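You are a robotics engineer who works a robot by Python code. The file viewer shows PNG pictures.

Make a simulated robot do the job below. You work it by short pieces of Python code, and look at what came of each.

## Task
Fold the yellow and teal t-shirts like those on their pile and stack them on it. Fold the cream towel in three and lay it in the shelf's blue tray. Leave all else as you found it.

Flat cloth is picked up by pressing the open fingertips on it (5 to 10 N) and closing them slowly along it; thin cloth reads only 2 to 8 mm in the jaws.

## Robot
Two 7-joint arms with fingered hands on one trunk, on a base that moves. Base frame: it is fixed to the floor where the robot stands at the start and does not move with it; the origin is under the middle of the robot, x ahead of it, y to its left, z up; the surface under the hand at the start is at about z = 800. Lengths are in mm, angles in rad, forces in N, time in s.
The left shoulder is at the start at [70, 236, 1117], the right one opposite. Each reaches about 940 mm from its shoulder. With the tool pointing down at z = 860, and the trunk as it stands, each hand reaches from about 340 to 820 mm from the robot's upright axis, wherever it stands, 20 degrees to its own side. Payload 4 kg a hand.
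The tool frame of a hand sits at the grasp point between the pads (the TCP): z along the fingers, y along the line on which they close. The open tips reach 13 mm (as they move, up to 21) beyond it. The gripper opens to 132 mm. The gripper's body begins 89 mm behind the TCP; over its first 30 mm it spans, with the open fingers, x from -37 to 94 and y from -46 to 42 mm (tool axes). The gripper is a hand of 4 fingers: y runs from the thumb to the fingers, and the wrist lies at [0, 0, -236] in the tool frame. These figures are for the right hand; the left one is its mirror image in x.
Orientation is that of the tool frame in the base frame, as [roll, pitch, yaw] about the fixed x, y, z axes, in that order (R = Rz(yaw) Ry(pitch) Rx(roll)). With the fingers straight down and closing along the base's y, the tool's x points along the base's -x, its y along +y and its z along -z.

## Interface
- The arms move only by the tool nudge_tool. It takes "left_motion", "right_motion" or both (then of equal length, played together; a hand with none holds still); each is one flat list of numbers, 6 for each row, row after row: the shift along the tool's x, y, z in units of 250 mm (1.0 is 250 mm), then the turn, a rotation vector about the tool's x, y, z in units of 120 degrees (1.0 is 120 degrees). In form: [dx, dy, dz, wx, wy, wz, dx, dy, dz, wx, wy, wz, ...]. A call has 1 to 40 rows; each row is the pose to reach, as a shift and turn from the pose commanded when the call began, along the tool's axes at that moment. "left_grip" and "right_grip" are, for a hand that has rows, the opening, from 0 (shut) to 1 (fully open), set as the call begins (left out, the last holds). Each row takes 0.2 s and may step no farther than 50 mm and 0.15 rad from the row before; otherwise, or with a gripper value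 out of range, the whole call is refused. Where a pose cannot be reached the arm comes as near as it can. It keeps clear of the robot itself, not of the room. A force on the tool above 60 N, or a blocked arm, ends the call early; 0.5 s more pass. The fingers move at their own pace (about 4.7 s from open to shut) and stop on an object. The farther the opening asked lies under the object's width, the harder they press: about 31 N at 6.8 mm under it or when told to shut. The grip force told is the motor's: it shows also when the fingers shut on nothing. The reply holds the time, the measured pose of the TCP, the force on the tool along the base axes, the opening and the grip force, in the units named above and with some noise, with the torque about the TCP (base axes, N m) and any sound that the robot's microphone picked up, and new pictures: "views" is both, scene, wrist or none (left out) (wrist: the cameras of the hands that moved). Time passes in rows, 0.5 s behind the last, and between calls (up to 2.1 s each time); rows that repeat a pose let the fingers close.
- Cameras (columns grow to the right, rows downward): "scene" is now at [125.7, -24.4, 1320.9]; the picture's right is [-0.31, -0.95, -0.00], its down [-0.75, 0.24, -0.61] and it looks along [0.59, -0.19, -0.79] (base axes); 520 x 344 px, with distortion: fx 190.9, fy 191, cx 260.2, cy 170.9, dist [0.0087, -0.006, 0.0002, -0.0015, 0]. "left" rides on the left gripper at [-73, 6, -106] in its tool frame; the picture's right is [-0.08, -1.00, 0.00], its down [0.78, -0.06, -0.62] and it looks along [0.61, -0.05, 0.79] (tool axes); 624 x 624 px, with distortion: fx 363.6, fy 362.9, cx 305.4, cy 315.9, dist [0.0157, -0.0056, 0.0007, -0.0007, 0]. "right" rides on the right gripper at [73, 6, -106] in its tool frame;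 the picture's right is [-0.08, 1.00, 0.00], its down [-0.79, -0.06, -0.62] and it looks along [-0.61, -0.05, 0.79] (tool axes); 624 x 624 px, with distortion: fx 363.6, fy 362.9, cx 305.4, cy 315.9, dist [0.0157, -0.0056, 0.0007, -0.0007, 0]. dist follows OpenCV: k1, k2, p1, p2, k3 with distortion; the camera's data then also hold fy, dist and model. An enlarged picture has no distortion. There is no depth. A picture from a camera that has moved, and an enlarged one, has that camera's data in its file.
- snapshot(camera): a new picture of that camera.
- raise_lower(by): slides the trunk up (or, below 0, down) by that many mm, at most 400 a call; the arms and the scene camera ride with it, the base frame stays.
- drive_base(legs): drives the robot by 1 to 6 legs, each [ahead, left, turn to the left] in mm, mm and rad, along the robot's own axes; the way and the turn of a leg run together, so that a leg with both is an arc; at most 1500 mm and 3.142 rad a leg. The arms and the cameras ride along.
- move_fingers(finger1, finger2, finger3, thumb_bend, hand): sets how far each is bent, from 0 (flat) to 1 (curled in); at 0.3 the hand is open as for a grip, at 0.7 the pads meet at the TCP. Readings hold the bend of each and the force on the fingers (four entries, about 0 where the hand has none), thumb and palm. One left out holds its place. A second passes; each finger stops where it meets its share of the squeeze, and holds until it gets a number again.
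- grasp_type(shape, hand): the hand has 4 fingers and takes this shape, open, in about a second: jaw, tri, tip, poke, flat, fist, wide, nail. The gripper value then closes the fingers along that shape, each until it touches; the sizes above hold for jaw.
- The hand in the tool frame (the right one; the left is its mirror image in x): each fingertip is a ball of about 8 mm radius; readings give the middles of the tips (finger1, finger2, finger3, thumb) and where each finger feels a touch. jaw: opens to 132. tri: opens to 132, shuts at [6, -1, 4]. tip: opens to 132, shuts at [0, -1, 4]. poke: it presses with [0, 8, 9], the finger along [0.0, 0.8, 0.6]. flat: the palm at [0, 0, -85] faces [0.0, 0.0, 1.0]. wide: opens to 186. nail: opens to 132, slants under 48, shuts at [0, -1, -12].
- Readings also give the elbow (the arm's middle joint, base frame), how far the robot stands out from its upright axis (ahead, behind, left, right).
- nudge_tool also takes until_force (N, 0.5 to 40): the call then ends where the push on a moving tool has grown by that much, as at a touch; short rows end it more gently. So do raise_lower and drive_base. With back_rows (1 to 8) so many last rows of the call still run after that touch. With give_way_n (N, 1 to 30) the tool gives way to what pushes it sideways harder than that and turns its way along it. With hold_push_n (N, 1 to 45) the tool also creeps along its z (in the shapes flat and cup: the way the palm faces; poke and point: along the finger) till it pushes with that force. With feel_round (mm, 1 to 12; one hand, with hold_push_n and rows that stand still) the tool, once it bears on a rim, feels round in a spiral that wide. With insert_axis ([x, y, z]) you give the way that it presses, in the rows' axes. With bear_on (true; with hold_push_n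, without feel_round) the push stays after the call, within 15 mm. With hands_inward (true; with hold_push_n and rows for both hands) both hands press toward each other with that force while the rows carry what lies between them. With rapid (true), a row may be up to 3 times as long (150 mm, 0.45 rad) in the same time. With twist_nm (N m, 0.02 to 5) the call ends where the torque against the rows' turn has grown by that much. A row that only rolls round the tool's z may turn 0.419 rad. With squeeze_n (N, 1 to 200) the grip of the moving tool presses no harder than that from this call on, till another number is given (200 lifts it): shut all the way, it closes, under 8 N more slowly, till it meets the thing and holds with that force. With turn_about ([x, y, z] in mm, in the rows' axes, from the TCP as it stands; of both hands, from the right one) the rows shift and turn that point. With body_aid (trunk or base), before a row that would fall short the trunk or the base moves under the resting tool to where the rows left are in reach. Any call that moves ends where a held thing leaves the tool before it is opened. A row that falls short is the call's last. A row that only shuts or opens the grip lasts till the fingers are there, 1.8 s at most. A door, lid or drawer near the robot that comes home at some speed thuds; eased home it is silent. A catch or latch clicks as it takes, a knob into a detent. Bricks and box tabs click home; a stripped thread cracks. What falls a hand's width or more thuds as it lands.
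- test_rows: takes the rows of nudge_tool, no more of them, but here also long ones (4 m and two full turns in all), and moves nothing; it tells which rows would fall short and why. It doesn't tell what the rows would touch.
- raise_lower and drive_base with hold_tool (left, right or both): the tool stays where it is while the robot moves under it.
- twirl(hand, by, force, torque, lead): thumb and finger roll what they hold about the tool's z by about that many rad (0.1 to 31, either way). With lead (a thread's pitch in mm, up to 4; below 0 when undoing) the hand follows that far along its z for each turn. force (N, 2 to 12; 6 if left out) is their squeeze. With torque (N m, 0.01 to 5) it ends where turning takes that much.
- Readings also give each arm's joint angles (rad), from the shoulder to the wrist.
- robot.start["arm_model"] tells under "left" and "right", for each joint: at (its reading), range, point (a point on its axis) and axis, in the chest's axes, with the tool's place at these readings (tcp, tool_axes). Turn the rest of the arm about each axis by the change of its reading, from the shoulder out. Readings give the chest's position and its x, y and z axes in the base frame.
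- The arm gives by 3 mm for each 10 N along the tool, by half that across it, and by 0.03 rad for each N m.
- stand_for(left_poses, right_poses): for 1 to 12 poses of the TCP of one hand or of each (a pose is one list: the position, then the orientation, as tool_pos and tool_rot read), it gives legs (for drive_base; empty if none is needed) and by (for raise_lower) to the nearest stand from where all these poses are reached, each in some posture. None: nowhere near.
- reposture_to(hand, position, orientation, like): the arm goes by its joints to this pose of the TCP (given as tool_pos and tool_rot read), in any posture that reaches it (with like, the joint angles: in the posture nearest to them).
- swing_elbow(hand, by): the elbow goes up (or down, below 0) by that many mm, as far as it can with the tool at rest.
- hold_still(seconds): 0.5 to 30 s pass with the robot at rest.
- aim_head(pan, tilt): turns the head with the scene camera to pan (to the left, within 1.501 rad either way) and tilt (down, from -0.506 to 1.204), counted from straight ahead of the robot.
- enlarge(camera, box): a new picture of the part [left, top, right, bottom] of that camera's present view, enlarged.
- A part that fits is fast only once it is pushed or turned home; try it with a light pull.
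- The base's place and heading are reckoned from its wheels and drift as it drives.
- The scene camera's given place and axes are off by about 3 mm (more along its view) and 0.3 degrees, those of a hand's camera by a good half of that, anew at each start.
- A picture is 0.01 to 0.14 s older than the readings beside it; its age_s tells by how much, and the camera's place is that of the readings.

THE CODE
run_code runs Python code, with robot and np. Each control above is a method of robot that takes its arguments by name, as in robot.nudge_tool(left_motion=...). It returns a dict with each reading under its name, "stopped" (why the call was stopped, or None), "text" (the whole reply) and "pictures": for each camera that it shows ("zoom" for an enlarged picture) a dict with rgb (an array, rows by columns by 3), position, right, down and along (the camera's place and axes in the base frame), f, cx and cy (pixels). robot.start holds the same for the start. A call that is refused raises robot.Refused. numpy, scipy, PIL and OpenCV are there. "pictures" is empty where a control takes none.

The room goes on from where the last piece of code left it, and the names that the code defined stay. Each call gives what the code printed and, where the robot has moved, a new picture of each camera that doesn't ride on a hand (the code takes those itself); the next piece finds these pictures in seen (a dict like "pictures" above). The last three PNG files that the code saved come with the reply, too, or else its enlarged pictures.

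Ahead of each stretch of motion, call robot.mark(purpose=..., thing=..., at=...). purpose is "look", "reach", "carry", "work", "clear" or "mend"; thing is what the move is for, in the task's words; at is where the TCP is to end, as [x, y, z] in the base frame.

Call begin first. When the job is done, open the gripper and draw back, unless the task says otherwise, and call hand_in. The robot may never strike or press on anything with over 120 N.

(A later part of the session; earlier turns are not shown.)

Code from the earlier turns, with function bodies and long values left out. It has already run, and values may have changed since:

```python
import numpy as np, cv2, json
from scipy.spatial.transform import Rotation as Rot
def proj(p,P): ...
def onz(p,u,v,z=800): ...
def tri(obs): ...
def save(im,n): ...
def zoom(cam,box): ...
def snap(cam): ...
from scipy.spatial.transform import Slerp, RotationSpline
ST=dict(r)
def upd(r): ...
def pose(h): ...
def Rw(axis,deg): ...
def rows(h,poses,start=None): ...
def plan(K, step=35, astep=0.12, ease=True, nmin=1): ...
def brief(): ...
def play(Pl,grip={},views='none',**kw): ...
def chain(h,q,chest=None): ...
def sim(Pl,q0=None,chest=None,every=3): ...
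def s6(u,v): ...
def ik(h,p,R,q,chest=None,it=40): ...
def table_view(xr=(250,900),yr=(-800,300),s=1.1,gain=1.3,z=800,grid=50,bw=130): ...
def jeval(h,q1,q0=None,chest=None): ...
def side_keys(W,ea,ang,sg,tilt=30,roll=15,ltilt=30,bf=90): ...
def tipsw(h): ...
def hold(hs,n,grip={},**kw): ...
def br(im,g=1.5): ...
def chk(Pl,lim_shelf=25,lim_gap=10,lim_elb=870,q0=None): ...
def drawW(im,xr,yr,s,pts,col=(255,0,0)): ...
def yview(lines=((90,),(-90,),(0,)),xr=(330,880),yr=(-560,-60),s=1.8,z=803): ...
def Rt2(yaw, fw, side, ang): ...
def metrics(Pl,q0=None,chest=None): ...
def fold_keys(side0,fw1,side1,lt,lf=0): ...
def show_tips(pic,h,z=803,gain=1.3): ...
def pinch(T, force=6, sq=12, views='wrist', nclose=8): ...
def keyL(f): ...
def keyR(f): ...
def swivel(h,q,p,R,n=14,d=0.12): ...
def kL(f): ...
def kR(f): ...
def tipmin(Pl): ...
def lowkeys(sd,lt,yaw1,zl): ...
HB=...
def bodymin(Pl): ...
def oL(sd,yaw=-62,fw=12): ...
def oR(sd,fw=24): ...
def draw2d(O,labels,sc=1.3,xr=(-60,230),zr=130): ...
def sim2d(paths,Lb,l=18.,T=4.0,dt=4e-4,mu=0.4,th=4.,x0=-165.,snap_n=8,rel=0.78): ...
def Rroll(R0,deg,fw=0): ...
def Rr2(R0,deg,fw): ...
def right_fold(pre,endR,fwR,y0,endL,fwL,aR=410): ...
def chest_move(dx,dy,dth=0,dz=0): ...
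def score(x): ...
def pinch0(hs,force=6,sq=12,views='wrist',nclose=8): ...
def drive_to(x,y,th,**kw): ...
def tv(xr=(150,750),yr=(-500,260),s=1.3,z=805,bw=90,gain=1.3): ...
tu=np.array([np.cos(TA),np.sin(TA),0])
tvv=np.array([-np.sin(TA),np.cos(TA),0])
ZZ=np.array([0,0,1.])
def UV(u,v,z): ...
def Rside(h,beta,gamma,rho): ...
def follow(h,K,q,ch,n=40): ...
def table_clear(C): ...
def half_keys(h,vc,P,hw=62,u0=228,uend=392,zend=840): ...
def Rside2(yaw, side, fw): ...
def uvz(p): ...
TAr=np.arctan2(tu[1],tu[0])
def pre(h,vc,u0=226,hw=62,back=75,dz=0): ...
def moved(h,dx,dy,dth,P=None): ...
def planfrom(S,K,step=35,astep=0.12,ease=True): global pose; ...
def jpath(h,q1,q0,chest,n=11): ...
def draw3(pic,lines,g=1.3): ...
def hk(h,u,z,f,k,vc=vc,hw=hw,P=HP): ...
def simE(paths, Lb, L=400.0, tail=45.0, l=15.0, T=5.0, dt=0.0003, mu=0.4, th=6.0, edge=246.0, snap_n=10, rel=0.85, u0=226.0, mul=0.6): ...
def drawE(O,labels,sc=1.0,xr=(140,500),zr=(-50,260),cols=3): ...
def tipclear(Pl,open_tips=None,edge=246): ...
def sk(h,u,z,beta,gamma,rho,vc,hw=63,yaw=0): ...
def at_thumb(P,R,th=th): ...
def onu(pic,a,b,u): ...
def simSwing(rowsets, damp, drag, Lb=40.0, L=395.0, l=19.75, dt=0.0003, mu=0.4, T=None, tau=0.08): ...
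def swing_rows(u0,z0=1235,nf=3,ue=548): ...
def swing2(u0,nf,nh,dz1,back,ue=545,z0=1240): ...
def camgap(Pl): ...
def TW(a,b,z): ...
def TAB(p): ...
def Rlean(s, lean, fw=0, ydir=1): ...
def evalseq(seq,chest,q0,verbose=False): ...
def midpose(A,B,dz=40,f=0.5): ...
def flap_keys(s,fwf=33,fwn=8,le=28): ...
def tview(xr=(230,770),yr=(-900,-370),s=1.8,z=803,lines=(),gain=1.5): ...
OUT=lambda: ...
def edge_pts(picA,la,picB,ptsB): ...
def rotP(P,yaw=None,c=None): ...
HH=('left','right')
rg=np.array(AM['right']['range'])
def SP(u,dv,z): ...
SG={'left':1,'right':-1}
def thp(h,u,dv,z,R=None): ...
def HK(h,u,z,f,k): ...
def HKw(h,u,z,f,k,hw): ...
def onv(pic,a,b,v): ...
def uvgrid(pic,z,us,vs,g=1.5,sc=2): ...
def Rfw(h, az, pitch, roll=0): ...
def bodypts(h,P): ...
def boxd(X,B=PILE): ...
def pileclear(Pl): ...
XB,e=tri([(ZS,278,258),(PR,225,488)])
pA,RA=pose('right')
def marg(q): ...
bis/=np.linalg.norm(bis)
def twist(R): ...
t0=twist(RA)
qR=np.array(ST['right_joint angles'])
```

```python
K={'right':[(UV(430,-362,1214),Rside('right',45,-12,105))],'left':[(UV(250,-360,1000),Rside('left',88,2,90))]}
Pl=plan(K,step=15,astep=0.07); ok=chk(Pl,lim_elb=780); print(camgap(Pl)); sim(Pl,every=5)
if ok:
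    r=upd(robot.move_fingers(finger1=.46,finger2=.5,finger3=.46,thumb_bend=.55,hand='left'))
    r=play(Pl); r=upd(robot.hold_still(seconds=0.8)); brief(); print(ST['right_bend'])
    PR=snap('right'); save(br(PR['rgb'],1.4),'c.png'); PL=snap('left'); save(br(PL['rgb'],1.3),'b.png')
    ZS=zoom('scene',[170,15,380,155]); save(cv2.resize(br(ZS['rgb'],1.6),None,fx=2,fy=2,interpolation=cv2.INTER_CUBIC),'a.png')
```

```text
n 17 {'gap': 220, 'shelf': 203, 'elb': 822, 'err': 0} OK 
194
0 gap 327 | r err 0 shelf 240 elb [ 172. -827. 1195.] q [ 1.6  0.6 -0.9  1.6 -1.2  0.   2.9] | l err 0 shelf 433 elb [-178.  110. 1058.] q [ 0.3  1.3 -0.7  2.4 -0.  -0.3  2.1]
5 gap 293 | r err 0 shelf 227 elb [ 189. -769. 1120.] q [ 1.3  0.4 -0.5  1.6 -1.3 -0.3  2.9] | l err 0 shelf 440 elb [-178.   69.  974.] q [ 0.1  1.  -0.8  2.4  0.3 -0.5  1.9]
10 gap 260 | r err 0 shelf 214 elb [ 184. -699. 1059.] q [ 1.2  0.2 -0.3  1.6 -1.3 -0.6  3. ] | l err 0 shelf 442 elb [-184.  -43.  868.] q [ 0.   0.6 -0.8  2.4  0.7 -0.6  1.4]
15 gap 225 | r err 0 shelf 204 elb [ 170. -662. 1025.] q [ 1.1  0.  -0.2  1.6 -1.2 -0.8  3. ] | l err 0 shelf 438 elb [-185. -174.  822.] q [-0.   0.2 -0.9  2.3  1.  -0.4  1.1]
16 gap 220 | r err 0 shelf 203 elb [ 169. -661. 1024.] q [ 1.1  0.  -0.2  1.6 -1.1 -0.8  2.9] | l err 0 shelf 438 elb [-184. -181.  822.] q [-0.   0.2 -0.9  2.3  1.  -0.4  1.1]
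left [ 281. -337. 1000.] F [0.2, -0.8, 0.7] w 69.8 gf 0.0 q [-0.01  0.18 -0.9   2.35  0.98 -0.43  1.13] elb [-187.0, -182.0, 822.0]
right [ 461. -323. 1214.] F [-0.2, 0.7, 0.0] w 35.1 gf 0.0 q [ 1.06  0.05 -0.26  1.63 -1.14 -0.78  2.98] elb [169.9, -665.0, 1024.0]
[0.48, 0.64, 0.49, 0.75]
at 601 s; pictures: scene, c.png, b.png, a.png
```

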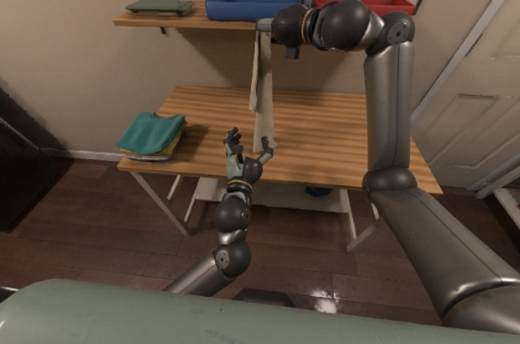

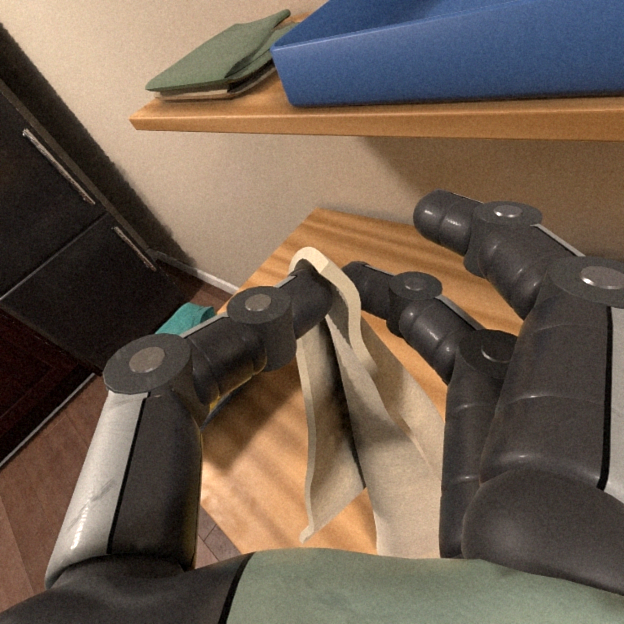

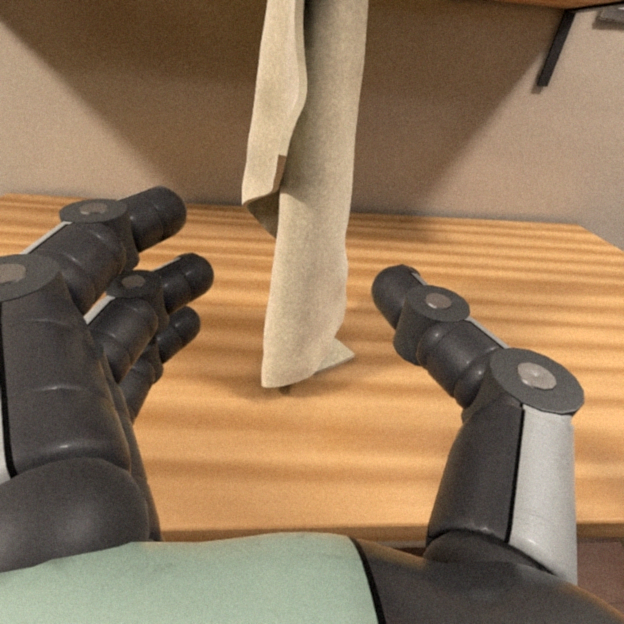

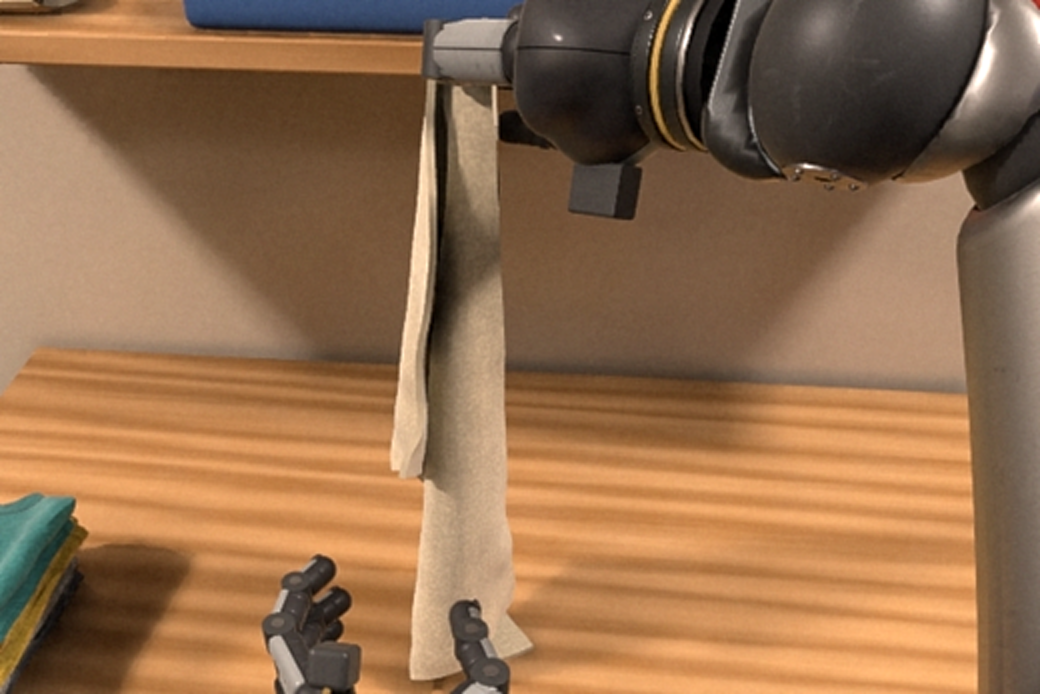

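```python
ZL=zoom('left',[205,100,345,240]); ZR=zoom('right',[270,420,410,560]); Z4=zoom('scene',[225,80,295,127])
save(br(ZL['rgb'],1.2),'b.png'); save(br(ZR['rgb'],1.4),'c.png'); save(cv2.resize(br(Z4['rgb'],1.6),None,fx=2,fy=2,interpolation=cv2.INTER_CUBIC),'a.png')
```

```text
at 604 s; pictures: b.png, c.png, a.png
```

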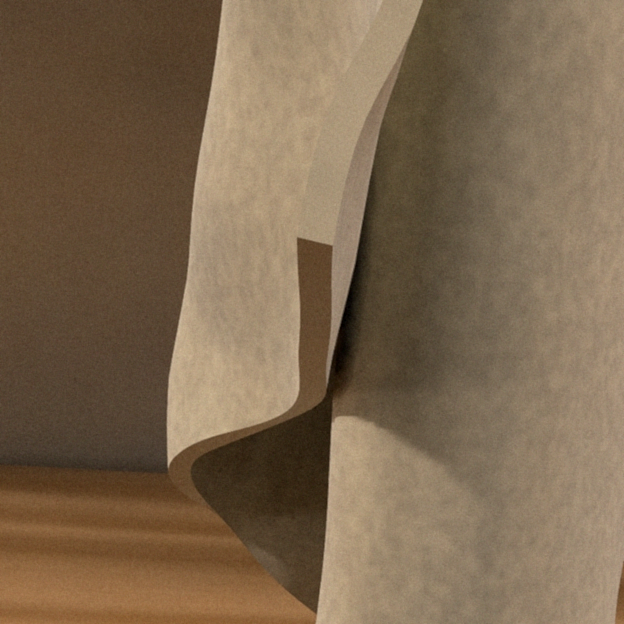

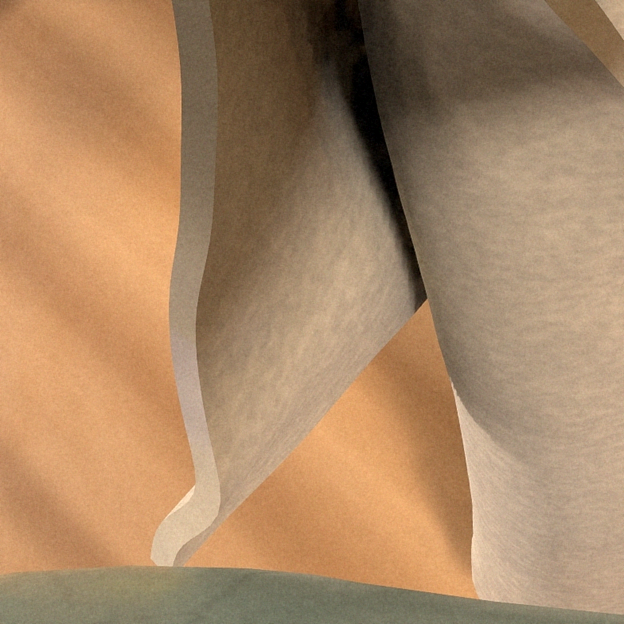

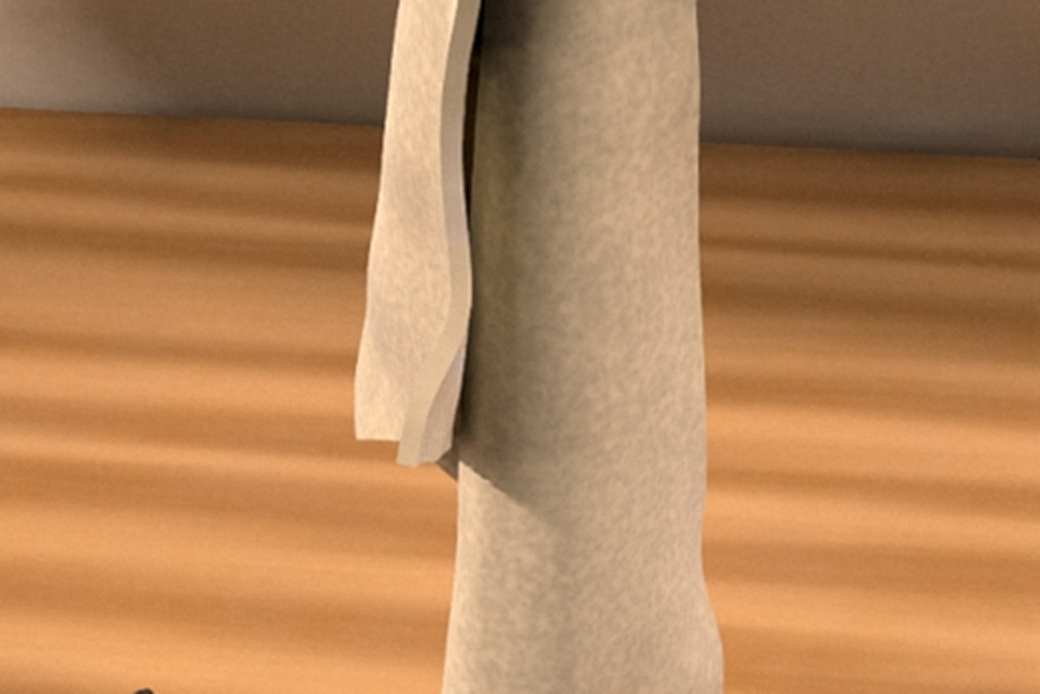

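```python
oL,oR,oS=(ZL,314,241),(ZR,162,563),(Z4,203.5,231.5)
for n,o in dict(LR=[oL,oR],LS=[oL,oS],RS=[oR,oS],all=[oL,oR,oS]).items():
    X,e=tri(o); print(n,uvz(X),np.round(e,1))
XB=tri([oL,oR])[0]
print('AB',[uvz(p) for p in edge_pts(ZL,[(318,200),(400,20)],ZR,[(180,525),(205,495),(195,420),(183,330)])])
print('BC',[uvz(p) for p in edge_pts(ZL,[(330,250),(328,390)],ZR,[(200,545),(260,478),(330,400),(420,305)])])
print('roll left edge',[uvz(p) for p in edge_pts(ZL,[(331,420),(319,620)],ZR,[(425,290),(455,390),(474,540)])])
print('C',uvz(tri([(PL,354,355),(ZS,267,324)])[0]),'low',uvz(tri([(PL,263,386),(ZS,206,339)])[0]))
print(ST['left_fingertips'])
```

```text
LR [ 348.2 -346.6 1024.7] [0.1 0.1]
LS [ 346.4 -346.9 1025. ] [0.4 0.4]
RS [ 348.1 -346.8 1023.8] [0.3 0.3]
all [ 348.  -346.8 1024.4] [0.5 0.2 0.6]
AB [array([ 354.6, -348. , 1030.9]), array([ 360.3, -349.5, 1033.3]), array([ 360.1, -298.4,  919.6]), array([359.5, -98.9, 475.4])]
BC [array([ 353.3, -348.4, 1019.7]), array([ 366.2, -348.3, 1013.2]), array([ 382.4, -348.2, 1004.9]), array([ 404.7, -348. ,  991.7])]
roll left edge [array([ 406.9, -349. ,  997.1]), array([ 399.1, -347.5,  941.8]), array([ 378.8, -345. ,  850.9])]
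C [ 439.5 -437.4  799.8] low [ 386.6 -339.   804.3]
[[-22.9, 47.7, 6.2], [0.1, 39.8, 5.1], [23.2, 47.4, 4.8], [-0.4, -34.6, 4.0]]
at 604 s; pictures: none, as the robot has not moved
```

```python
RB=Rside('left',86,7,90); TB=UV(374,-349,1031.5)-4*RB[:,2]-1.5*RB[:,1]
K={'left':[(TB-RB[:,2]*55,RB),(TB,RB)]}
Pl=plan(K,step=22); ok=chk(Pl,lim_elb=780); Pl2=dict(Pl,right=[pose('right')]*len(Pl['left'])); print(camgap(Pl2))
if ok:
    r=play(Pl); brief(); print([uvz(t) for t in tipsw('left')])
    PL=snap('left'); save(br(PL['rgb'],1.3),'b.png'); ZR=zoom('right',[230,400,410,580]); save(br(ZR['rgb'],1.4),'c.png')
    Z4=zoom('scene',[215,75,305,135]); save(cv2.resize(br(Z4['rgb'],1.6),None,fx=2,fy=2,interpolation=cv2.INTER_CUBIC),'a.png')
```

```text
n 8 {'gap': 154, 'shelf': 317, 'elb': 822, 'err': 0} OK 
116
left [ 400. -315. 1031.] F [0.2, -0.8, 0.7] w 69.8 gf 0.1 q [ 0.27  0.23 -0.74  2.07  0.73 -0.52  1.5 ] elb [-90.1, -149.9, 844.9]
right [ 461. -323. 1214.] F [-0.1, 0.8, 0.1] w 35.1 gf 0.0 q [ 1.06  0.05 -0.26  1.64 -1.14 -0.78  2.98] elb [169.0, -665.0, 1025.1]
[array([ 376.4, -302.2, 1054.7]), array([ 377.6, -310.2, 1031.8]), array([ 380.6, -302.7, 1008.8]), array([ 371.8, -384.4, 1032. ])]
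at 610 s; pictures: scene, b.png, c.png, a.png
```

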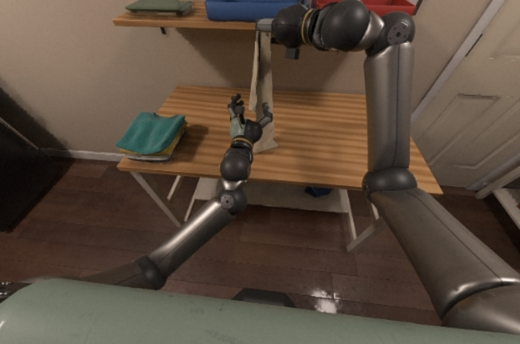

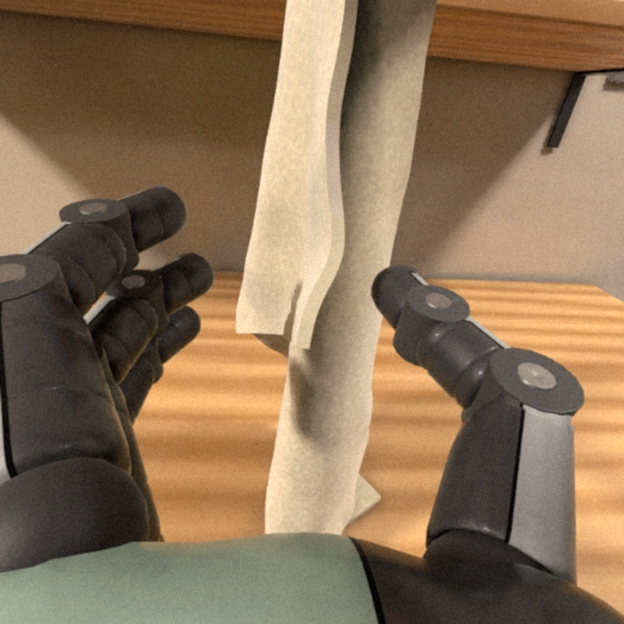

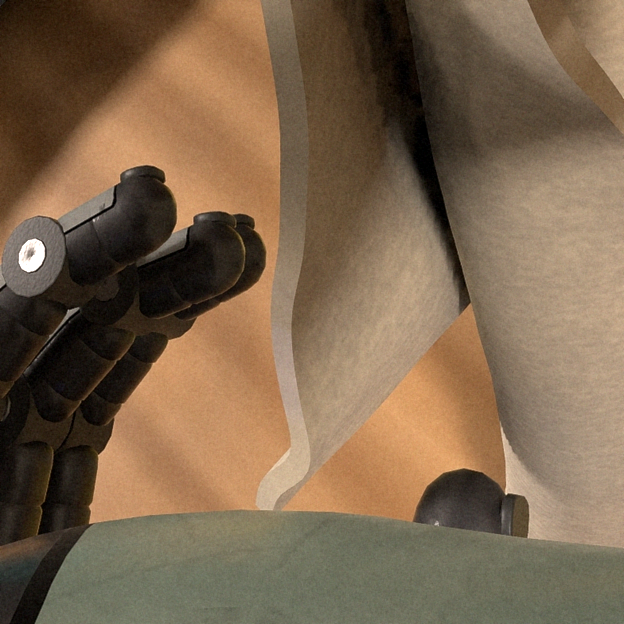

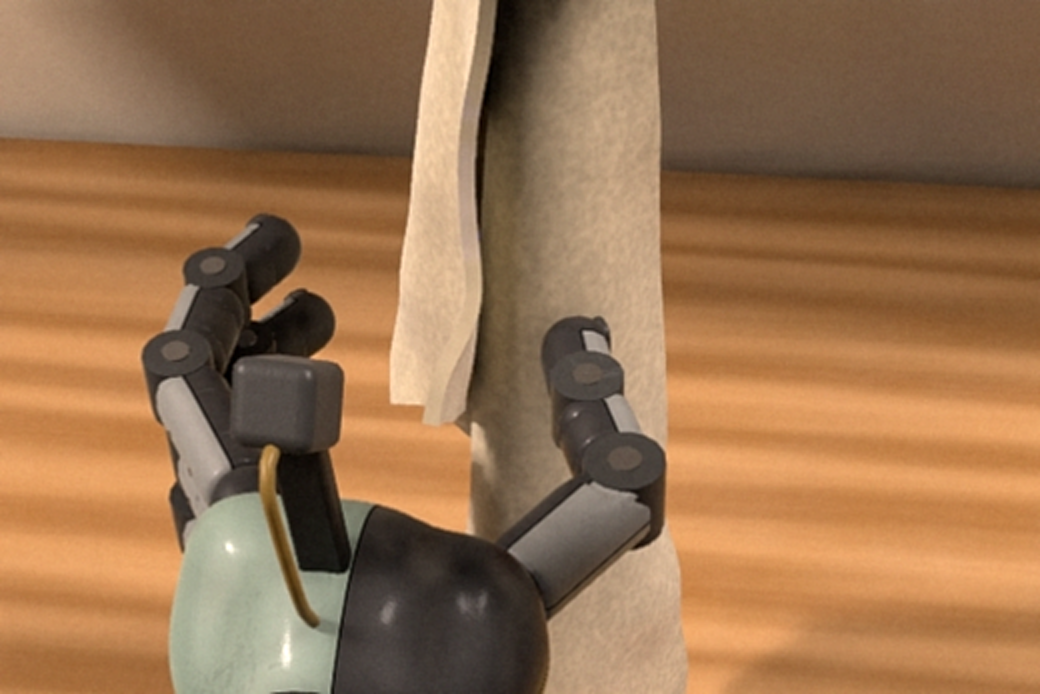

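```python
X,e=tri([(ZL,314,241),(PL,299,347)]); p,R=pose('left'); print('B',uvz(X),e,'tool',np.round(R.T@(X-p),1))
robot.mark(purpose='work',thing='cream towel, spread',at=[float(x) for x in UV(300,-330,1150)])
r=upd(robot.move_fingers(finger2=.78,thumb_bend=.78,hand='left')); print(r['stopped'],r['left_bend'])
r=upd(robot.hold_still(seconds=1.0)); print(r['left_bend'],r['left_fingertips'],r['left_finger forces'])
PL=snap('left'); save(br(PL['rgb'],1.3),'b.png'); ZR=zoom('right',[230,400,410,580]); save(br(ZR['rgb'],1.4),'c.png')
```

```text
B [ 347.1 -346.2 1024.9] [0.36408103981446405, 0.3640810398145403] tool [  3.5   1.9 -23.7]
None [0.46, 0.66, 0.46, 0.69]
[0.46, 0.66, 0.46, 0.73] [[-22.9, 47.7, 6.2], [-0.4, 15.5, 1.7], [23.2, 47.4, 4.8], [-0.2, -2.8, -1.0]] [0.1, 0.1, 0.0, 0.1, 0.0, 0.1]
at 614 s; pictures: scene, b.png, c.png
```

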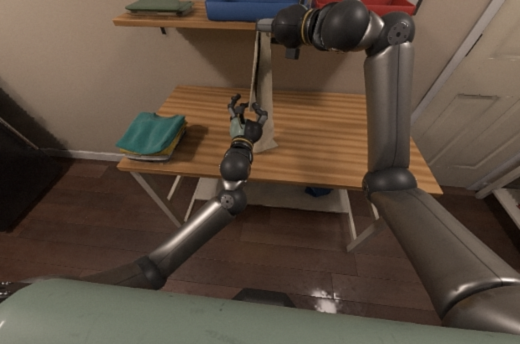

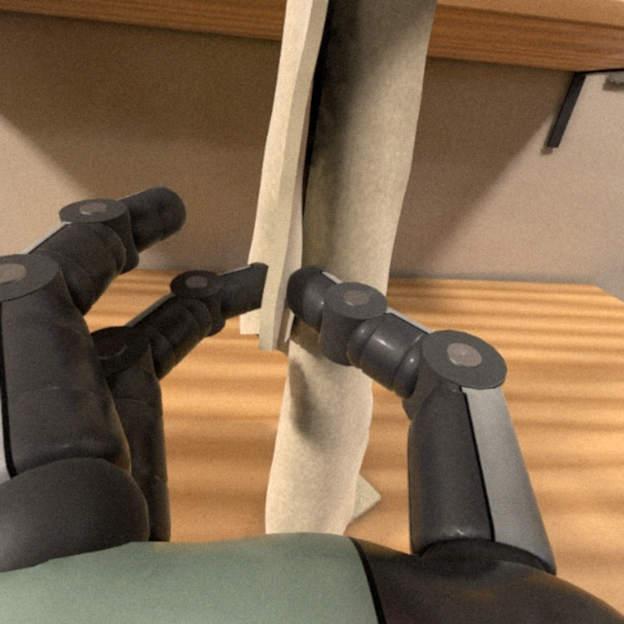

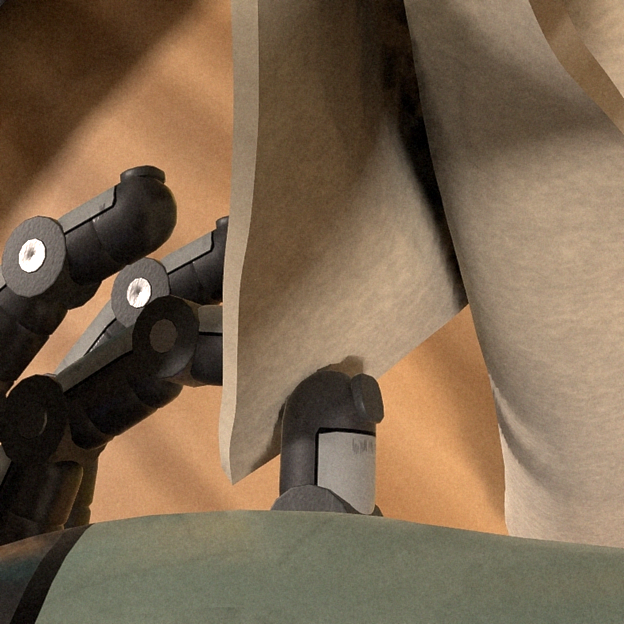

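```python
PIN={h:(np.array(ST[h+'_fingertips'])[1]+np.array(ST[h+'_fingertips'])[3])/2 for h in HH}
def pinw(h,P=None):
    p,R=P or pose(h); return p+R@PIN[h]
print(PIN,[uvz(pinw(h)) for h in HH],np.linalg.norm(pinw('left')-pinw('right')))
GG={'left':-47,'right':-25}; VT=-430.0; HWT=96.0
def TK(h,u,z,phi,tilt=0,beta=12,hw=None,g=None,v=None):
    # pinch point at (u, v+-hw, z); phi: the cloth leaves the pinch turned from straight down toward +u
    R=Rside(h,beta,GG[h] if g is None else g,90)
    if abs(phi)>1e-6: R=Rw(tvv,-phi)@R
    if abs(tilt)>1e-6: R=Rw(tu,tilt*SG[h])@R
    return (UV(u,(VT if v is None else v)+SG[h]*(HWT if hw is None else hw),z)-R@PIN[h],R)
for h in HH:
    p,R=TK(h,355,830,55,20); print(h,'z',uvz(R[:,2]*100),'y',uvz(R[:,1]*100))
def seq(keys,S=None,step=30):
    K={h:[TK(h,*k) for k in keys] for h in HH}
    return plan(K,step=step,astep=0.11) if S is None else planfrom(S,K,step=step,astep=0.11)
slL=Slerp([0,1],Rot.from_matrix([pose('left')[1],TK('left',330,1130,10)[1]])); slR=Slerp([0,1],Rot.from_matrix([pose('right')[1],TK('right',330,1130,10)[1]]))
K={'left':[(UV(345,-325,1075),slL(0.5).as_matrix()),TK('left',330,1130,10)],'right':[(UV(395,-455,1195),slR(0.5).as_matrix()),TK('right',330,1130,10)]}
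P1=plan(K,step=25,astep=0.11); print(len(P1['left']),[round(float(np.linalg.norm(pinw('left',a)-pinw('right',b)))) for a,b in zip(P1['left'],P1['right'])],camgap(P1))
q=sim(P1,every=5)
P2=seq([(250,1118,15),(195,1095,12)],{h:P1[h][-1] for h in HH}); q=sim(P2,q)
P3=seq([(253,1085,5),(335,1062,-3),(390,1015,-5),(440,958,-5),(478,910,-3)],{h:P2[h][-1] for h in HH}); q=sim(P3,q,every=4)
P4=seq([(440,905,18,4),(395,878,40,12),(355,832,55,20)],{h:P3[h][-1] for h in HH}); q=sim(P4,q,every=4); print(tipmin(P4),bodymin(P4),camgap(P3),camgap(P4))
```

```text
{'left': array([-0.3 ,  6.35,  0.35]), 'right': array([-0.05,  9.25,  1.25])} [array([ 370.8, -343.2, 1031.4]), array([ 436.6, -369. , 1211.3])] 193.27634873140653
left z [ 68.  -52.3 -51.3] y [56.1 -7.9 82.4]
right z [ 45.4  80.3 -38.6] y [56.1  7.9 82.4]
16 [192, 191, 190, 189, 189, 189, 189, 189, 189, 188, 188, 187, 188, 190, 191, 192] 116
0 gap 155 | l err 0 shelf 317 elb [ -89. -133.  849.] q [ 0.3  0.3 -0.7  2.1  0.7 -0.6  1.5] | r err 0 shelf 203 elb [ 171. -671. 1025.] q [ 1.1  0.1 -0.2  1.6 -1.2 -0.7  3. ]
5 gap 188 | l err 0 shelf 307 elb [-60.  17. 953.] q [ 0.5  0.7 -0.4  2.2 -0.6 -0.7  2.6] | r err 0 shelf 214 elb [ 173. -737. 1038.] q [ 1.1  0.3 -0.2  1.6 -1.4 -0.4  2.9]
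10 gap 221 | l err 0 shelf 287 elb [  14.   35. 1061.] q [ 1.   0.8 -0.5  2.  -1.3 -0.2  2.8] | r err 0 shelf 238 elb [ 155. -824. 1056.] q [ 1.1  0.5 -0.3  1.6 -1.4 -0.   2.7]
15 gap 241 | l err 0 shelf 271 elb [  49.   25. 1191.] q [ 1.6  0.8 -1.   1.6 -1.4  0.3  2.7] | r err 0 shelf 273 elb [ 126. -876. 1056.] q [ 1.   0.7 -0.4  1.7 -1.4  0.2  2.5]
0 gap 241 | l err 0 shelf 285 elb [  41.   33. 1186.] q [ 1.6  0.8 -1.   1.7 -1.4  0.3  2.7] | r err 0 shelf 287 elb [ 119. -882. 1050.] q [ 1.   0.7 -0.3  1.8 -1.4  0.2  2.6]
3 gap 241 | l err 0 shelf 366 elb [  -6.   71. 1165.] q [ 1.5  1.  -0.9  2.1 -1.3  0.2  2.9] | r err 0 shelf 367 elb [  70. -916. 1016.] q [ 0.8  0.8 -0.2  2.1 -1.3  0.2  2.7]
6 gap 241 | l err 5 shelf 408 elb [  -4.   65. 1121.] q [ 1.2  0.9 -0.6  2.2 -1.4  0.2  3. ] | r err 0 shelf 410 elb [  40. -932. 1001.] q [ 0.6  0.9 -0.1  2.3 -1.3  0.2  2.8]
0 gap 241 | l err 0 shelf 392 elb [   3.   62. 1127.] q [ 1.3  0.9 -0.6  2.2 -1.4  0.2  3. ] | r err 0 shelf 395 elb [  51. -926. 1005.] q [ 0.7  0.8 -0.1  2.2 -1.3  0.2  2.8]
4 gap 241 | l err 0 shelf 268 elb [  60.   15. 1167.] q [ 1.5  0.7 -1.   1.5 -1.4  0.3  2.7] | r err 0 shelf 279 elb [ 116. -880. 1041.] q [ 1.   0.7 -0.4  1.7 -1.4  0.3  2.6]
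8 gap 241 | l err 0 shelf 184 elb [ 107.  -51. 1175.] q [ 1.6  0.5 -1.2  1.  -1.4  0.4  2.4] | r err 0 shelf 212 elb [ 153. -833. 1063.] q [ 1.1  0.6 -0.7  1.2 -1.4  0.3  2.3]
12 gap 241 | l err 0 shelf 139 elb [ 146. -161. 1170.] q [ 1.6  0.2 -1.8  0.3 -1.1  0.9  2.2] | r err 0 shelf 174 elb [ 194. -738. 1112.] q [ 1.4  0.3 -1.1  0.4 -1.3  0.7  1.9]
13 gap 241 | l err 0 shelf 138 elb [ 147. -163. 1167.] q [ 1.6  0.1 -1.9  0.3 -1.1  1.   2.2] | r err 0 shelf 174 elb [ 196. -730. 1115.] q [ 1.4  0.3 -1.2  0.4 -1.2  0.8  1.9]
0 gap 240 | l err 0 shelf 150 elb [ 146. -157. 1163.] q [ 1.6  0.2 -1.5  0.3 -1.3  0.7  2. ] | r err 0 shelf 182 elb [ 192. -741. 1100.] q [ 1.3  0.3 -0.9  0.4 -1.3  0.5  1.8]
4 gap 225 | l err 107 shelf 147 elb [ 147. -169. 1188.] q [ 1.6  0.1 -0.6  0.1 -1.4 -0.2  1.1] | r err 0 shelf 270 elb [ 114. -816.  974.] q [ 0.8  0.5 -0.4  1.2 -1.2  0.1  1.7]
8 gap 291 | l err 213 shelf 140 elb [ 140. -135. 1182.] q [ 1.5  0.2 -0.3  0.1 -1.4 -0.2  0.4] | r err 0 shelf 341 elb [  47. -853.  929.] q [ 0.5  0.6 -0.4  1.5 -1.   0.   1.3]
11 gap 348 | l err 247 shelf 171 elb [ 125.  -91. 1138.] q [ 1.4  0.3 -0.1  0.1 -1.4 -0.2 -0.1] | r err 0 shelf 383 elb [  17. -866.  917.] q [ 0.4  0.6 -0.4  1.6 -0.9  0.   1.1]
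{'left': 817, 'right': 818} {'left': 799, 'right': 789} 175 147
at 614 s; pictures: none, as the robot has not moved
```

```python
def seq2(keys,S=None,step=30):
    K={h:[TK(h,k[0],k[1],k[2],k[3]*(1 if h=='right' else 0.65),k[4]) for k in keys] for h in HH}
    return plan(K,step=step,astep=0.11) if S is None else planfrom(S,K,step=step,astep=0.11)
q=metrics(P1)[1]
P2=seq2([(260,1120,16,0,8),(205,1096,16,0,5)],{h:P1[h][-1] for h in HH}); q=sim(P2,q)
P3=seq2([(253,1085,8,0,12),(335,1062,2,0,22),(390,1015,0,0,28),(440,958,0,0,32),(472,912,3,0,34)],{h:P2[h][-1] for h in HH}); q=sim(P3,q,every=4)
P4=seq2([(440,905,18,8,28),(395,878,36,22,20),(355,834,50,34,12)],{h:P3[h][-1] for h in HH}); q=sim(P4,q,every=3); print(tipmin(P4),bodymin(P4),camgap(P3),camgap(P4))
print(HB)
```

```text
0 gap 242 | l err 0 shelf 284 elb [  42.   32. 1187.] q [ 1.6  0.8 -1.   1.7 -1.4  0.3  2.7] | r err 0 shelf 285 elb [ 120. -881. 1051.] q [ 1.   0.7 -0.3  1.8 -1.4  0.2  2.6]
3 gap 245 | l err 0 shelf 357 elb [   0.   67. 1167.] q [ 1.5  0.9 -0.9  2.  -1.3  0.3  2.8] | r err 0 shelf 355 elb [  81. -910. 1025.] q [ 0.8  0.8 -0.2  2.1 -1.3  0.3  2.6]
6 gap 246 | l err 0 shelf 395 elb [ -23.   81. 1158.] q [ 1.4  1.  -0.9  2.2 -1.3  0.3  2.8] | r err 0 shelf 393 elb [  56. -925. 1010.] q [ 0.7  0.8 -0.1  2.2 -1.3  0.3  2.6]
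0 gap 245 | l err 0 shelf 385 elb [ -16.   77. 1158.] q [ 1.4  1.  -0.9  2.1 -1.3  0.3  2.9] | r err 0 shelf 385 elb [  59. -922. 1010.] q [ 0.7  0.8 -0.2  2.2 -1.3  0.3  2.6]
4 gap 233 | l err 0 shelf 280 elb [  40.   35. 1157.] q [ 1.5  0.8 -1.   1.7 -1.3  0.2  2.9] | r err 0 shelf 292 elb [  96. -886. 1013.] q [ 0.8  0.7 -0.3  1.9 -1.3  0.1  2.7]
8 gap 222 | l err 0 shelf 217 elb [  71.    0. 1136.] q [ 1.4  0.7 -1.1  1.4 -1.2  0.1  2.8] | r err 0 shelf 239 elb [ 107. -855.  995.] q [ 0.8  0.6 -0.4  1.6 -1.2 -0.1  2.6]
12 gap 215 | l err 0 shelf 207 elb [  86.  -27. 1104.] q [ 1.3  0.6 -1.2  1.2 -1.   0.   2.7] | r err 0 shelf 242 elb [ 109. -826.  974.] q [ 0.8  0.5 -0.5  1.4 -1.  -0.1  2.3]
13 gap 215 | l err 0 shelf 208 elb [  86.  -29. 1101.] q [ 1.3  0.6 -1.2  1.2 -1.   0.   2.6] | r err 0 shelf 244 elb [ 108. -824.  972.] q [ 0.8  0.5 -0.5  1.3 -0.9 -0.1  2.3]
0 gap 214 | l err 0 shelf 215 elb [  80.  -21. 1098.] q [ 1.3  0.6 -1.2  1.3 -1.  -0.   2.6] | r err 0 shelf 248 elb [ 105. -828.  971.] q [ 0.8  0.5 -0.5  1.4 -0.9 -0.1  2.2]
3 gap 214 | l err 0 shelf 261 elb [  43.   16. 1079.] q [ 1.2  0.7 -1.2  1.6 -0.8 -0.2  2.5] | r err 0 shelf 278 elb [  82. -855.  963.] q [ 0.7  0.6 -0.6  1.5 -0.8 -0.1  2. ]
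6 gap 213 | l err 0 shelf 303 elb [  16.   37. 1070.] q [ 1.1  0.8 -1.3  1.7 -0.7 -0.3  2.2] | r err 0 shelf 309 elb [  70. -877.  969.] q [ 0.7  0.7 -0.6  1.6 -0.8 -0.1  1.8]
9 gap 212 | l err 0 shelf 349 elb [  -5.   50. 1061.] q [ 1.1  0.9 -1.4  1.9 -0.5 -0.4  1.9] | r err 0 shelf 343 elb [  64. -892.  978.] q [ 0.7  0.8 -0.7  1.7 -0.8 -0.1  1.5]
12 gap 210 | l err 0 shelf 380 elb [ -16.   55. 1054.] q [ 1.1  0.9 -1.4  1.9 -0.4 -0.4  1.7] | r err 0 shelf 365 elb [  62. -897.  982.] q [ 0.7  0.8 -0.8  1.7 -0.8 -0.2  1.4]
{'left': 820, 'right': 821} {'left': 808, 'right': 809} 168 139
[[ -40.  -46.  -89.]
 [ -40.  -46. -138.]
 [ -40.   42.  -89.]
 [ -40.   42. -138.]
 [  40.  -46.  -89.]
 [  40.  -46. -138.]
 [  40.   42.  -89.]
 [  40.   42. -138.]
 [ -12.  -58.  -45.]
 [ -12.   58.  -45.]
 [  12.  -58.  -45.]
 [  12.   58.  -45.]
 [ -45.  -45. -236.]
 [ -45.   45. -236.]
 [  45.  -45. -236.]
 [  45.   45. -236.]]
at 614 s; pictures: none, as the robot has not moved
```

```python
K={'left':[(UV(345,-325,1075),slL(0.5).as_matrix()),TK('left',330,1135,12)],'right':[(UV(395,-455,1197),slR(0.5).as_matrix()),TK('right',330,1135,12)]}
P1=plan(K,step=22,astep=0.10); ok=chk(P1,lim_elb=780); dd=[np.linalg.norm(pinw('left',a)-pinw('right',b)) for a,b in zip(P1['left'],P1['right'])]; print(max(dd))
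if ok and max(dd)<196:
    r=play(P1); brief(); print([ST[h+'_bend'] for h in HH],[uvz(pinw(h)) for h in HH])
    PR=snap('right'); save(br(PR['rgb'],1.4),'c.png'); PL=snap('left'); save(br(PL['rgb'],1.3),'b.png')
    ZS=zoom('scene',[170,40,395,190]); save(cv2.resize(br(ZS['rgb'],1.6),None,fx=2,fy=2,interpolation=cv2.INTER_CUBIC),'a.png')
```

```text
n 17 {'gap': 155, 'shelf': 203, 'elb': 848, 'err': 0} OK 
192.5828868968148
left [ 353. -305. 1134.] F [-0.2, -0.5, 0.3] w 40.6 gf 0.0 q [ 1.54  0.75 -0.9   1.66 -1.42  0.23  2.68] elb [48.9, 23.9, 1180.1]
right [ 367. -494. 1135.] F [-0.1, 0.3, 0.4] w 35.5 gf 0.1 q [ 1.11  0.81 -0.52  1.77 -1.2   0.29  2.59] elb [114.0, -905.0, 1080.9]
[[0.46, 0.67, 0.46, 0.73], [0.48, 0.64, 0.49, 0.75]] [array([ 329.9, -334.6, 1134.8]), array([ 330.2, -525.9, 1136.3])]
at 621 s; pictures: scene, c.png, b.png, a.png
```

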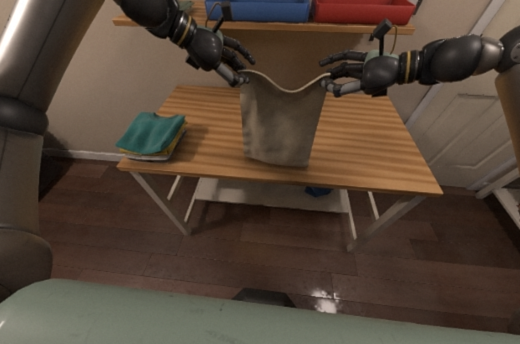

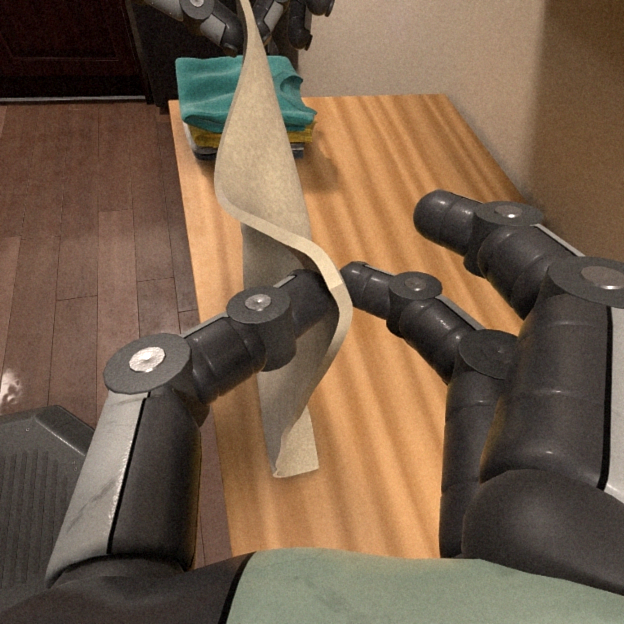

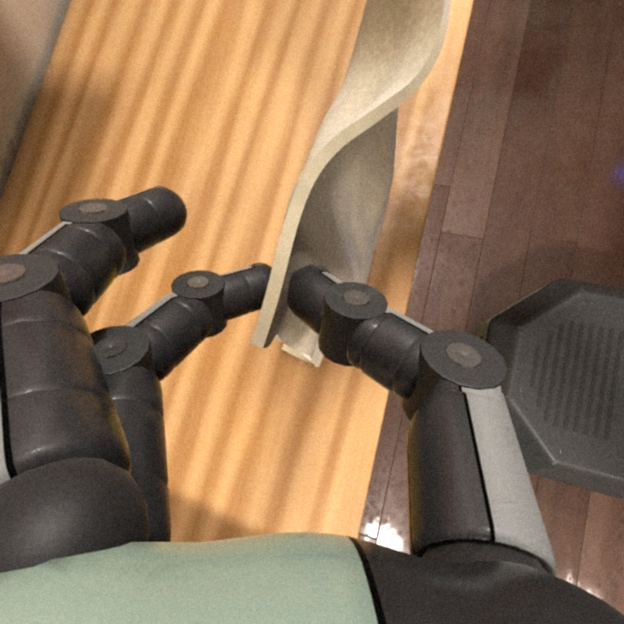

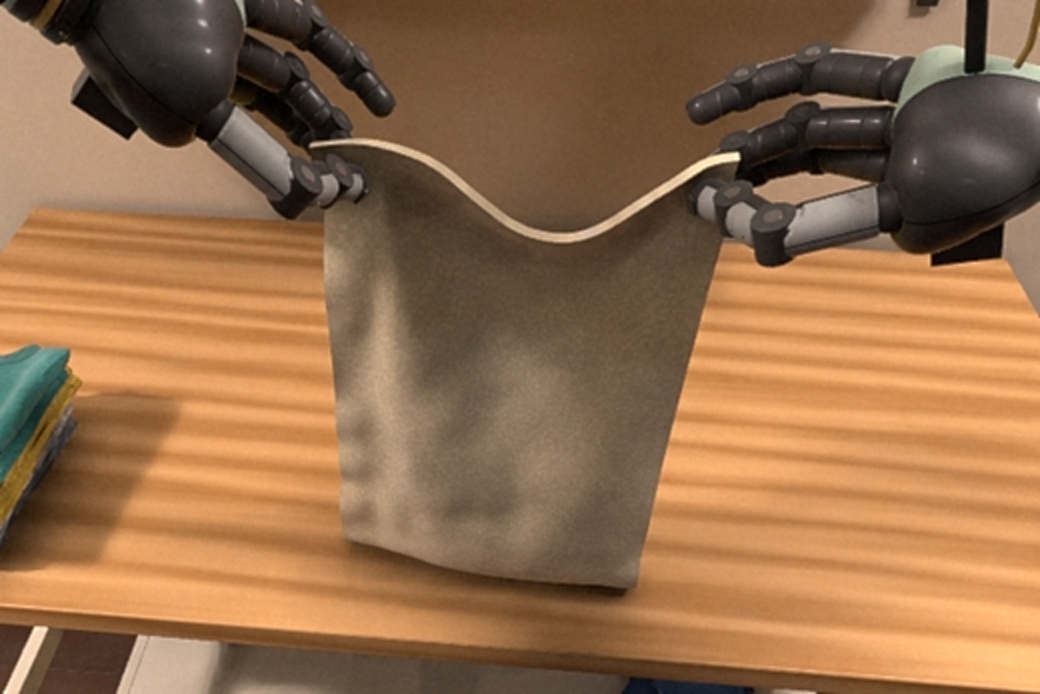

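```python
P={}
for n,obs in dict(A=[(ZS,369,80),(PR,341,285)],B=[(ZS,155,73),(PL,258,346)],Dbend=[(ZS,317,294),(PR,273,476)],sag=[(ZS,275,119),(PR,219,198)],sagL=[(ZS,275,119),(PL,441,45)]).items():
    X,e=tri(obs); P[n]=X; print(n,uvz(X),np.round(e,1))
print('D',uvz(onz(PR,318,468,802)),uvz(onz(PR,278,477,803)),'C',uvz(onz(PL,319,366,802)),uvz(onz(PL,283,348,803)),'bottom',uvz(onz(ZS,172,270,806)),uvz(onz(ZS,317,294,806)))
# top edge length
seg=[(155,73),(180,72),(215,82),(240,102),(262,116),(280,119),(300,112),(325,95),(350,82),(369,80)]
E=np.array([onz(ZS,a,b,1150-8*np.sin(np.pi*i/9)) for i,(a,b) in enumerate(seg)]); print(np.linalg.norm(np.diff(E,axis=0),axis=1).sum(),uvz(E[0]),uvz(E[5]),uvz(E[-1]))
print('edge',uvz(onz(ZS,0,304,800)),uvz(onz(ZS,260,322,800)),uvz(onz(ZS,519,340,800)))
```

```text
A [ 324.2 -540.1 1158.4] [1.7 1.7]
B [ 330.  -314.6 1149.5] [1.3 1.3]
Dbend [ 320.9 -553.   816. ] [0.9 0.9]
sag [ 299.9 -452.3 1118.7] [3.9 3.9]
sagL [ 298.6 -449.3 1122.4] [0.6 0.6]
D [ 373.6 -554.2  802. ] [ 327.3 -553.2  803. ] C [ 348.5 -303.3  802. ] [ 399.  -313.2  803. ] bottom [ 354.1 -308.3  806. ] [ 329. -556.  806.]
293.3873255320564 [ 329.4 -316.1 1150. ] [ 264.4 -453.2 1142.1] [ 339.9 -545.1 1150. ]
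edge [251.8 -38.3 800. ] [ 265.1 -465.   800. ] [ 277.5 -864.2  800. ]
at 621 s; pictures: none, as the robot has not moved
```

```python
def find_edge(vs=(-60,-250,-430,-620,-820),u0=262,half=40):
    S=snap('scene'); out=[]; ims=[]
    for v in vs:
        c=proj(S,UV(u0,v,800)); Z=zoom('scene',[c[0]-40,c[1]-26,c[0]+40,c[1]+27])
        us=np.arange(u0-half,u0+half,0.5); prof=[]
        for u in us:
            q=proj(Z,np.array([UV(u,v+d,800) for d in np.linspace(-25,25,21)])); prof.append(cv2.remap(Z['rgb'],q[:,0].astype(np.float32)[None],q[:,1].astype(np.float32)[None],cv2.INTER_LINEAR)[0].astype(float).mean(0))
        prof=np.array(prof); ims.append(prof); g=np.gradient(prof.sum(1)); idx=np.argsort(-g)[:8]; out.append((v,sorted(us[idx].tolist())))
    return out,ims,us
o,ims,us=find_edge(); [print(x) for x in o]
im=np.concatenate([np.repeat(p[None],40,0) for p in ims],0); im=cv2.resize(br(im,1.6),None,fx=6,fy=2,interpolation=cv2.INTER_NEAREST)
for u in range(230,300,10): x=int((u-us[0])*12); cv2.line(im,(x,0),(x,12),(0,255,255),1); cv2.putText(im,str(u),(x-15,28),0,0.5,(0,255,255),1)
save(im,'a.png')
```

```text
(-60, [237.5, 253.5, 254.0, 254.5, 255.0, 255.5, 256.0, 256.5])
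(-250, [240.5, 241.0, 256.5, 257.0, 257.5, 258.0, 258.5, 259.0])
(-430, [259.0, 259.5, 260.0, 260.5, 261.0, 261.5, 262.0, 262.5])
(-620, [245.5, 246.0, 246.5, 262.0, 262.5, 263.0, 264.5, 265.0])
(-820, [264.5, 265.0, 265.5, 266.0, 266.5, 267.0, 267.5, 268.0])
at 625 s; pictures: a.png
```

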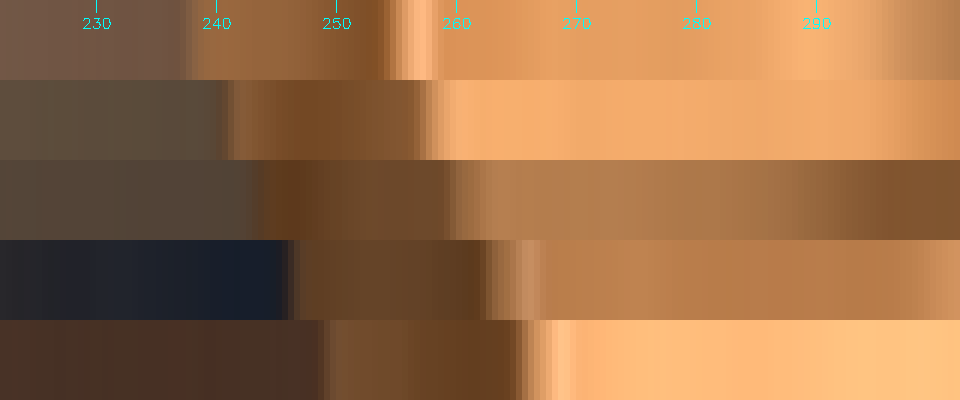

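```python
pe=UV(260,-430,800); TAr+=0.0151; tu=np.array([np.cos(TAr),np.sin(TAr),0]); tvv=np.array([-np.sin(TAr),np.cos(TAr),0])
EU=float(pe@tu); print(EU,[uvz(pinw(h)) for h in HH],uvz([*ST['robot x, y, heading'][:2],0]))
VT=-436.0; HWT=106.0; DS={'left':2.5,'right':-2.5}
def TK2(h,u,z,phi,tilt=0,beta=12,hw=None):
    # right pinch sits 5 mm farther down the cloth than the left one
    d=DS[h]; return TK(h,u-d*np.sin(np.radians(phi)),z+d*np.cos(np.radians(phi)),phi,tilt*(1 if h=='right' else 0.65),beta,hw)
def seq3(keys,S=None,step=30):
    K={h:[TK2(h,*k) for k in keys] for h in HH}
    return plan(K,step=step,astep=0.11) if S is None else planfrom(S,K,step=step,astep=0.11)
P2=seq3([(265,1138,15,0,8),(EU-48,1128,15,0,5)],step=22); ok=chk(P2)
if ok:
    robot.mark(purpose='work',thing='cream towel, lay flat',at=[float(x) for x in UV(EU+203,VT+106,982)])
    r=play(P2); brief(); print([ST[h+'_bend'] for h in HH],[uvz(pinw(h)) for h in HH])
    PR=snap('right'); save(br(PR['rgb'],1.4),'c.png'); PL=snap('left'); save(br(PL['rgb'],1.3),'b.png')
    ZS=zoom('scene',[170,70,395,220]); save(cv2.resize(br(ZS['rgb'],1.6),None,fx=2,fy=2,interpolation=cv2.INTER_CUBIC),'a.png')
```

```text
253.47760600521377 [array([ 324.8, -339.5, 1134.8]), array([ 322.3, -530.8, 1136.3])] [-288.9 -437.6    0. ]
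n 8 {'gap': 246, 'shelf': 281, 'elb': 1067, 'err': 0} OK 
left [ 233. -307. 1129.] F [0.0, -0.8, 0.3] w 40.6 gf 0.1 q [ 1.6   1.03 -0.96  2.13 -1.25  0.38  2.88] elb [-30.0, 82.1, 1191.1]
right [ 254. -519. 1123.] F [0.3, 0.7, 0.4] w 35.5 gf 0.1 q [ 0.88  1.01 -0.33  2.13 -1.15  0.43  2.67] elb [52.1, -959.0, 1067.0]
[[0.46, 0.67, 0.46, 0.73], [0.48, 0.64, 0.49, 0.75]] [array([ 205.4, -329.7, 1130.6]), array([ 206.7, -542.8, 1125. ])]
at 631 s; pictures: scene, c.png, b.png, a.png
```

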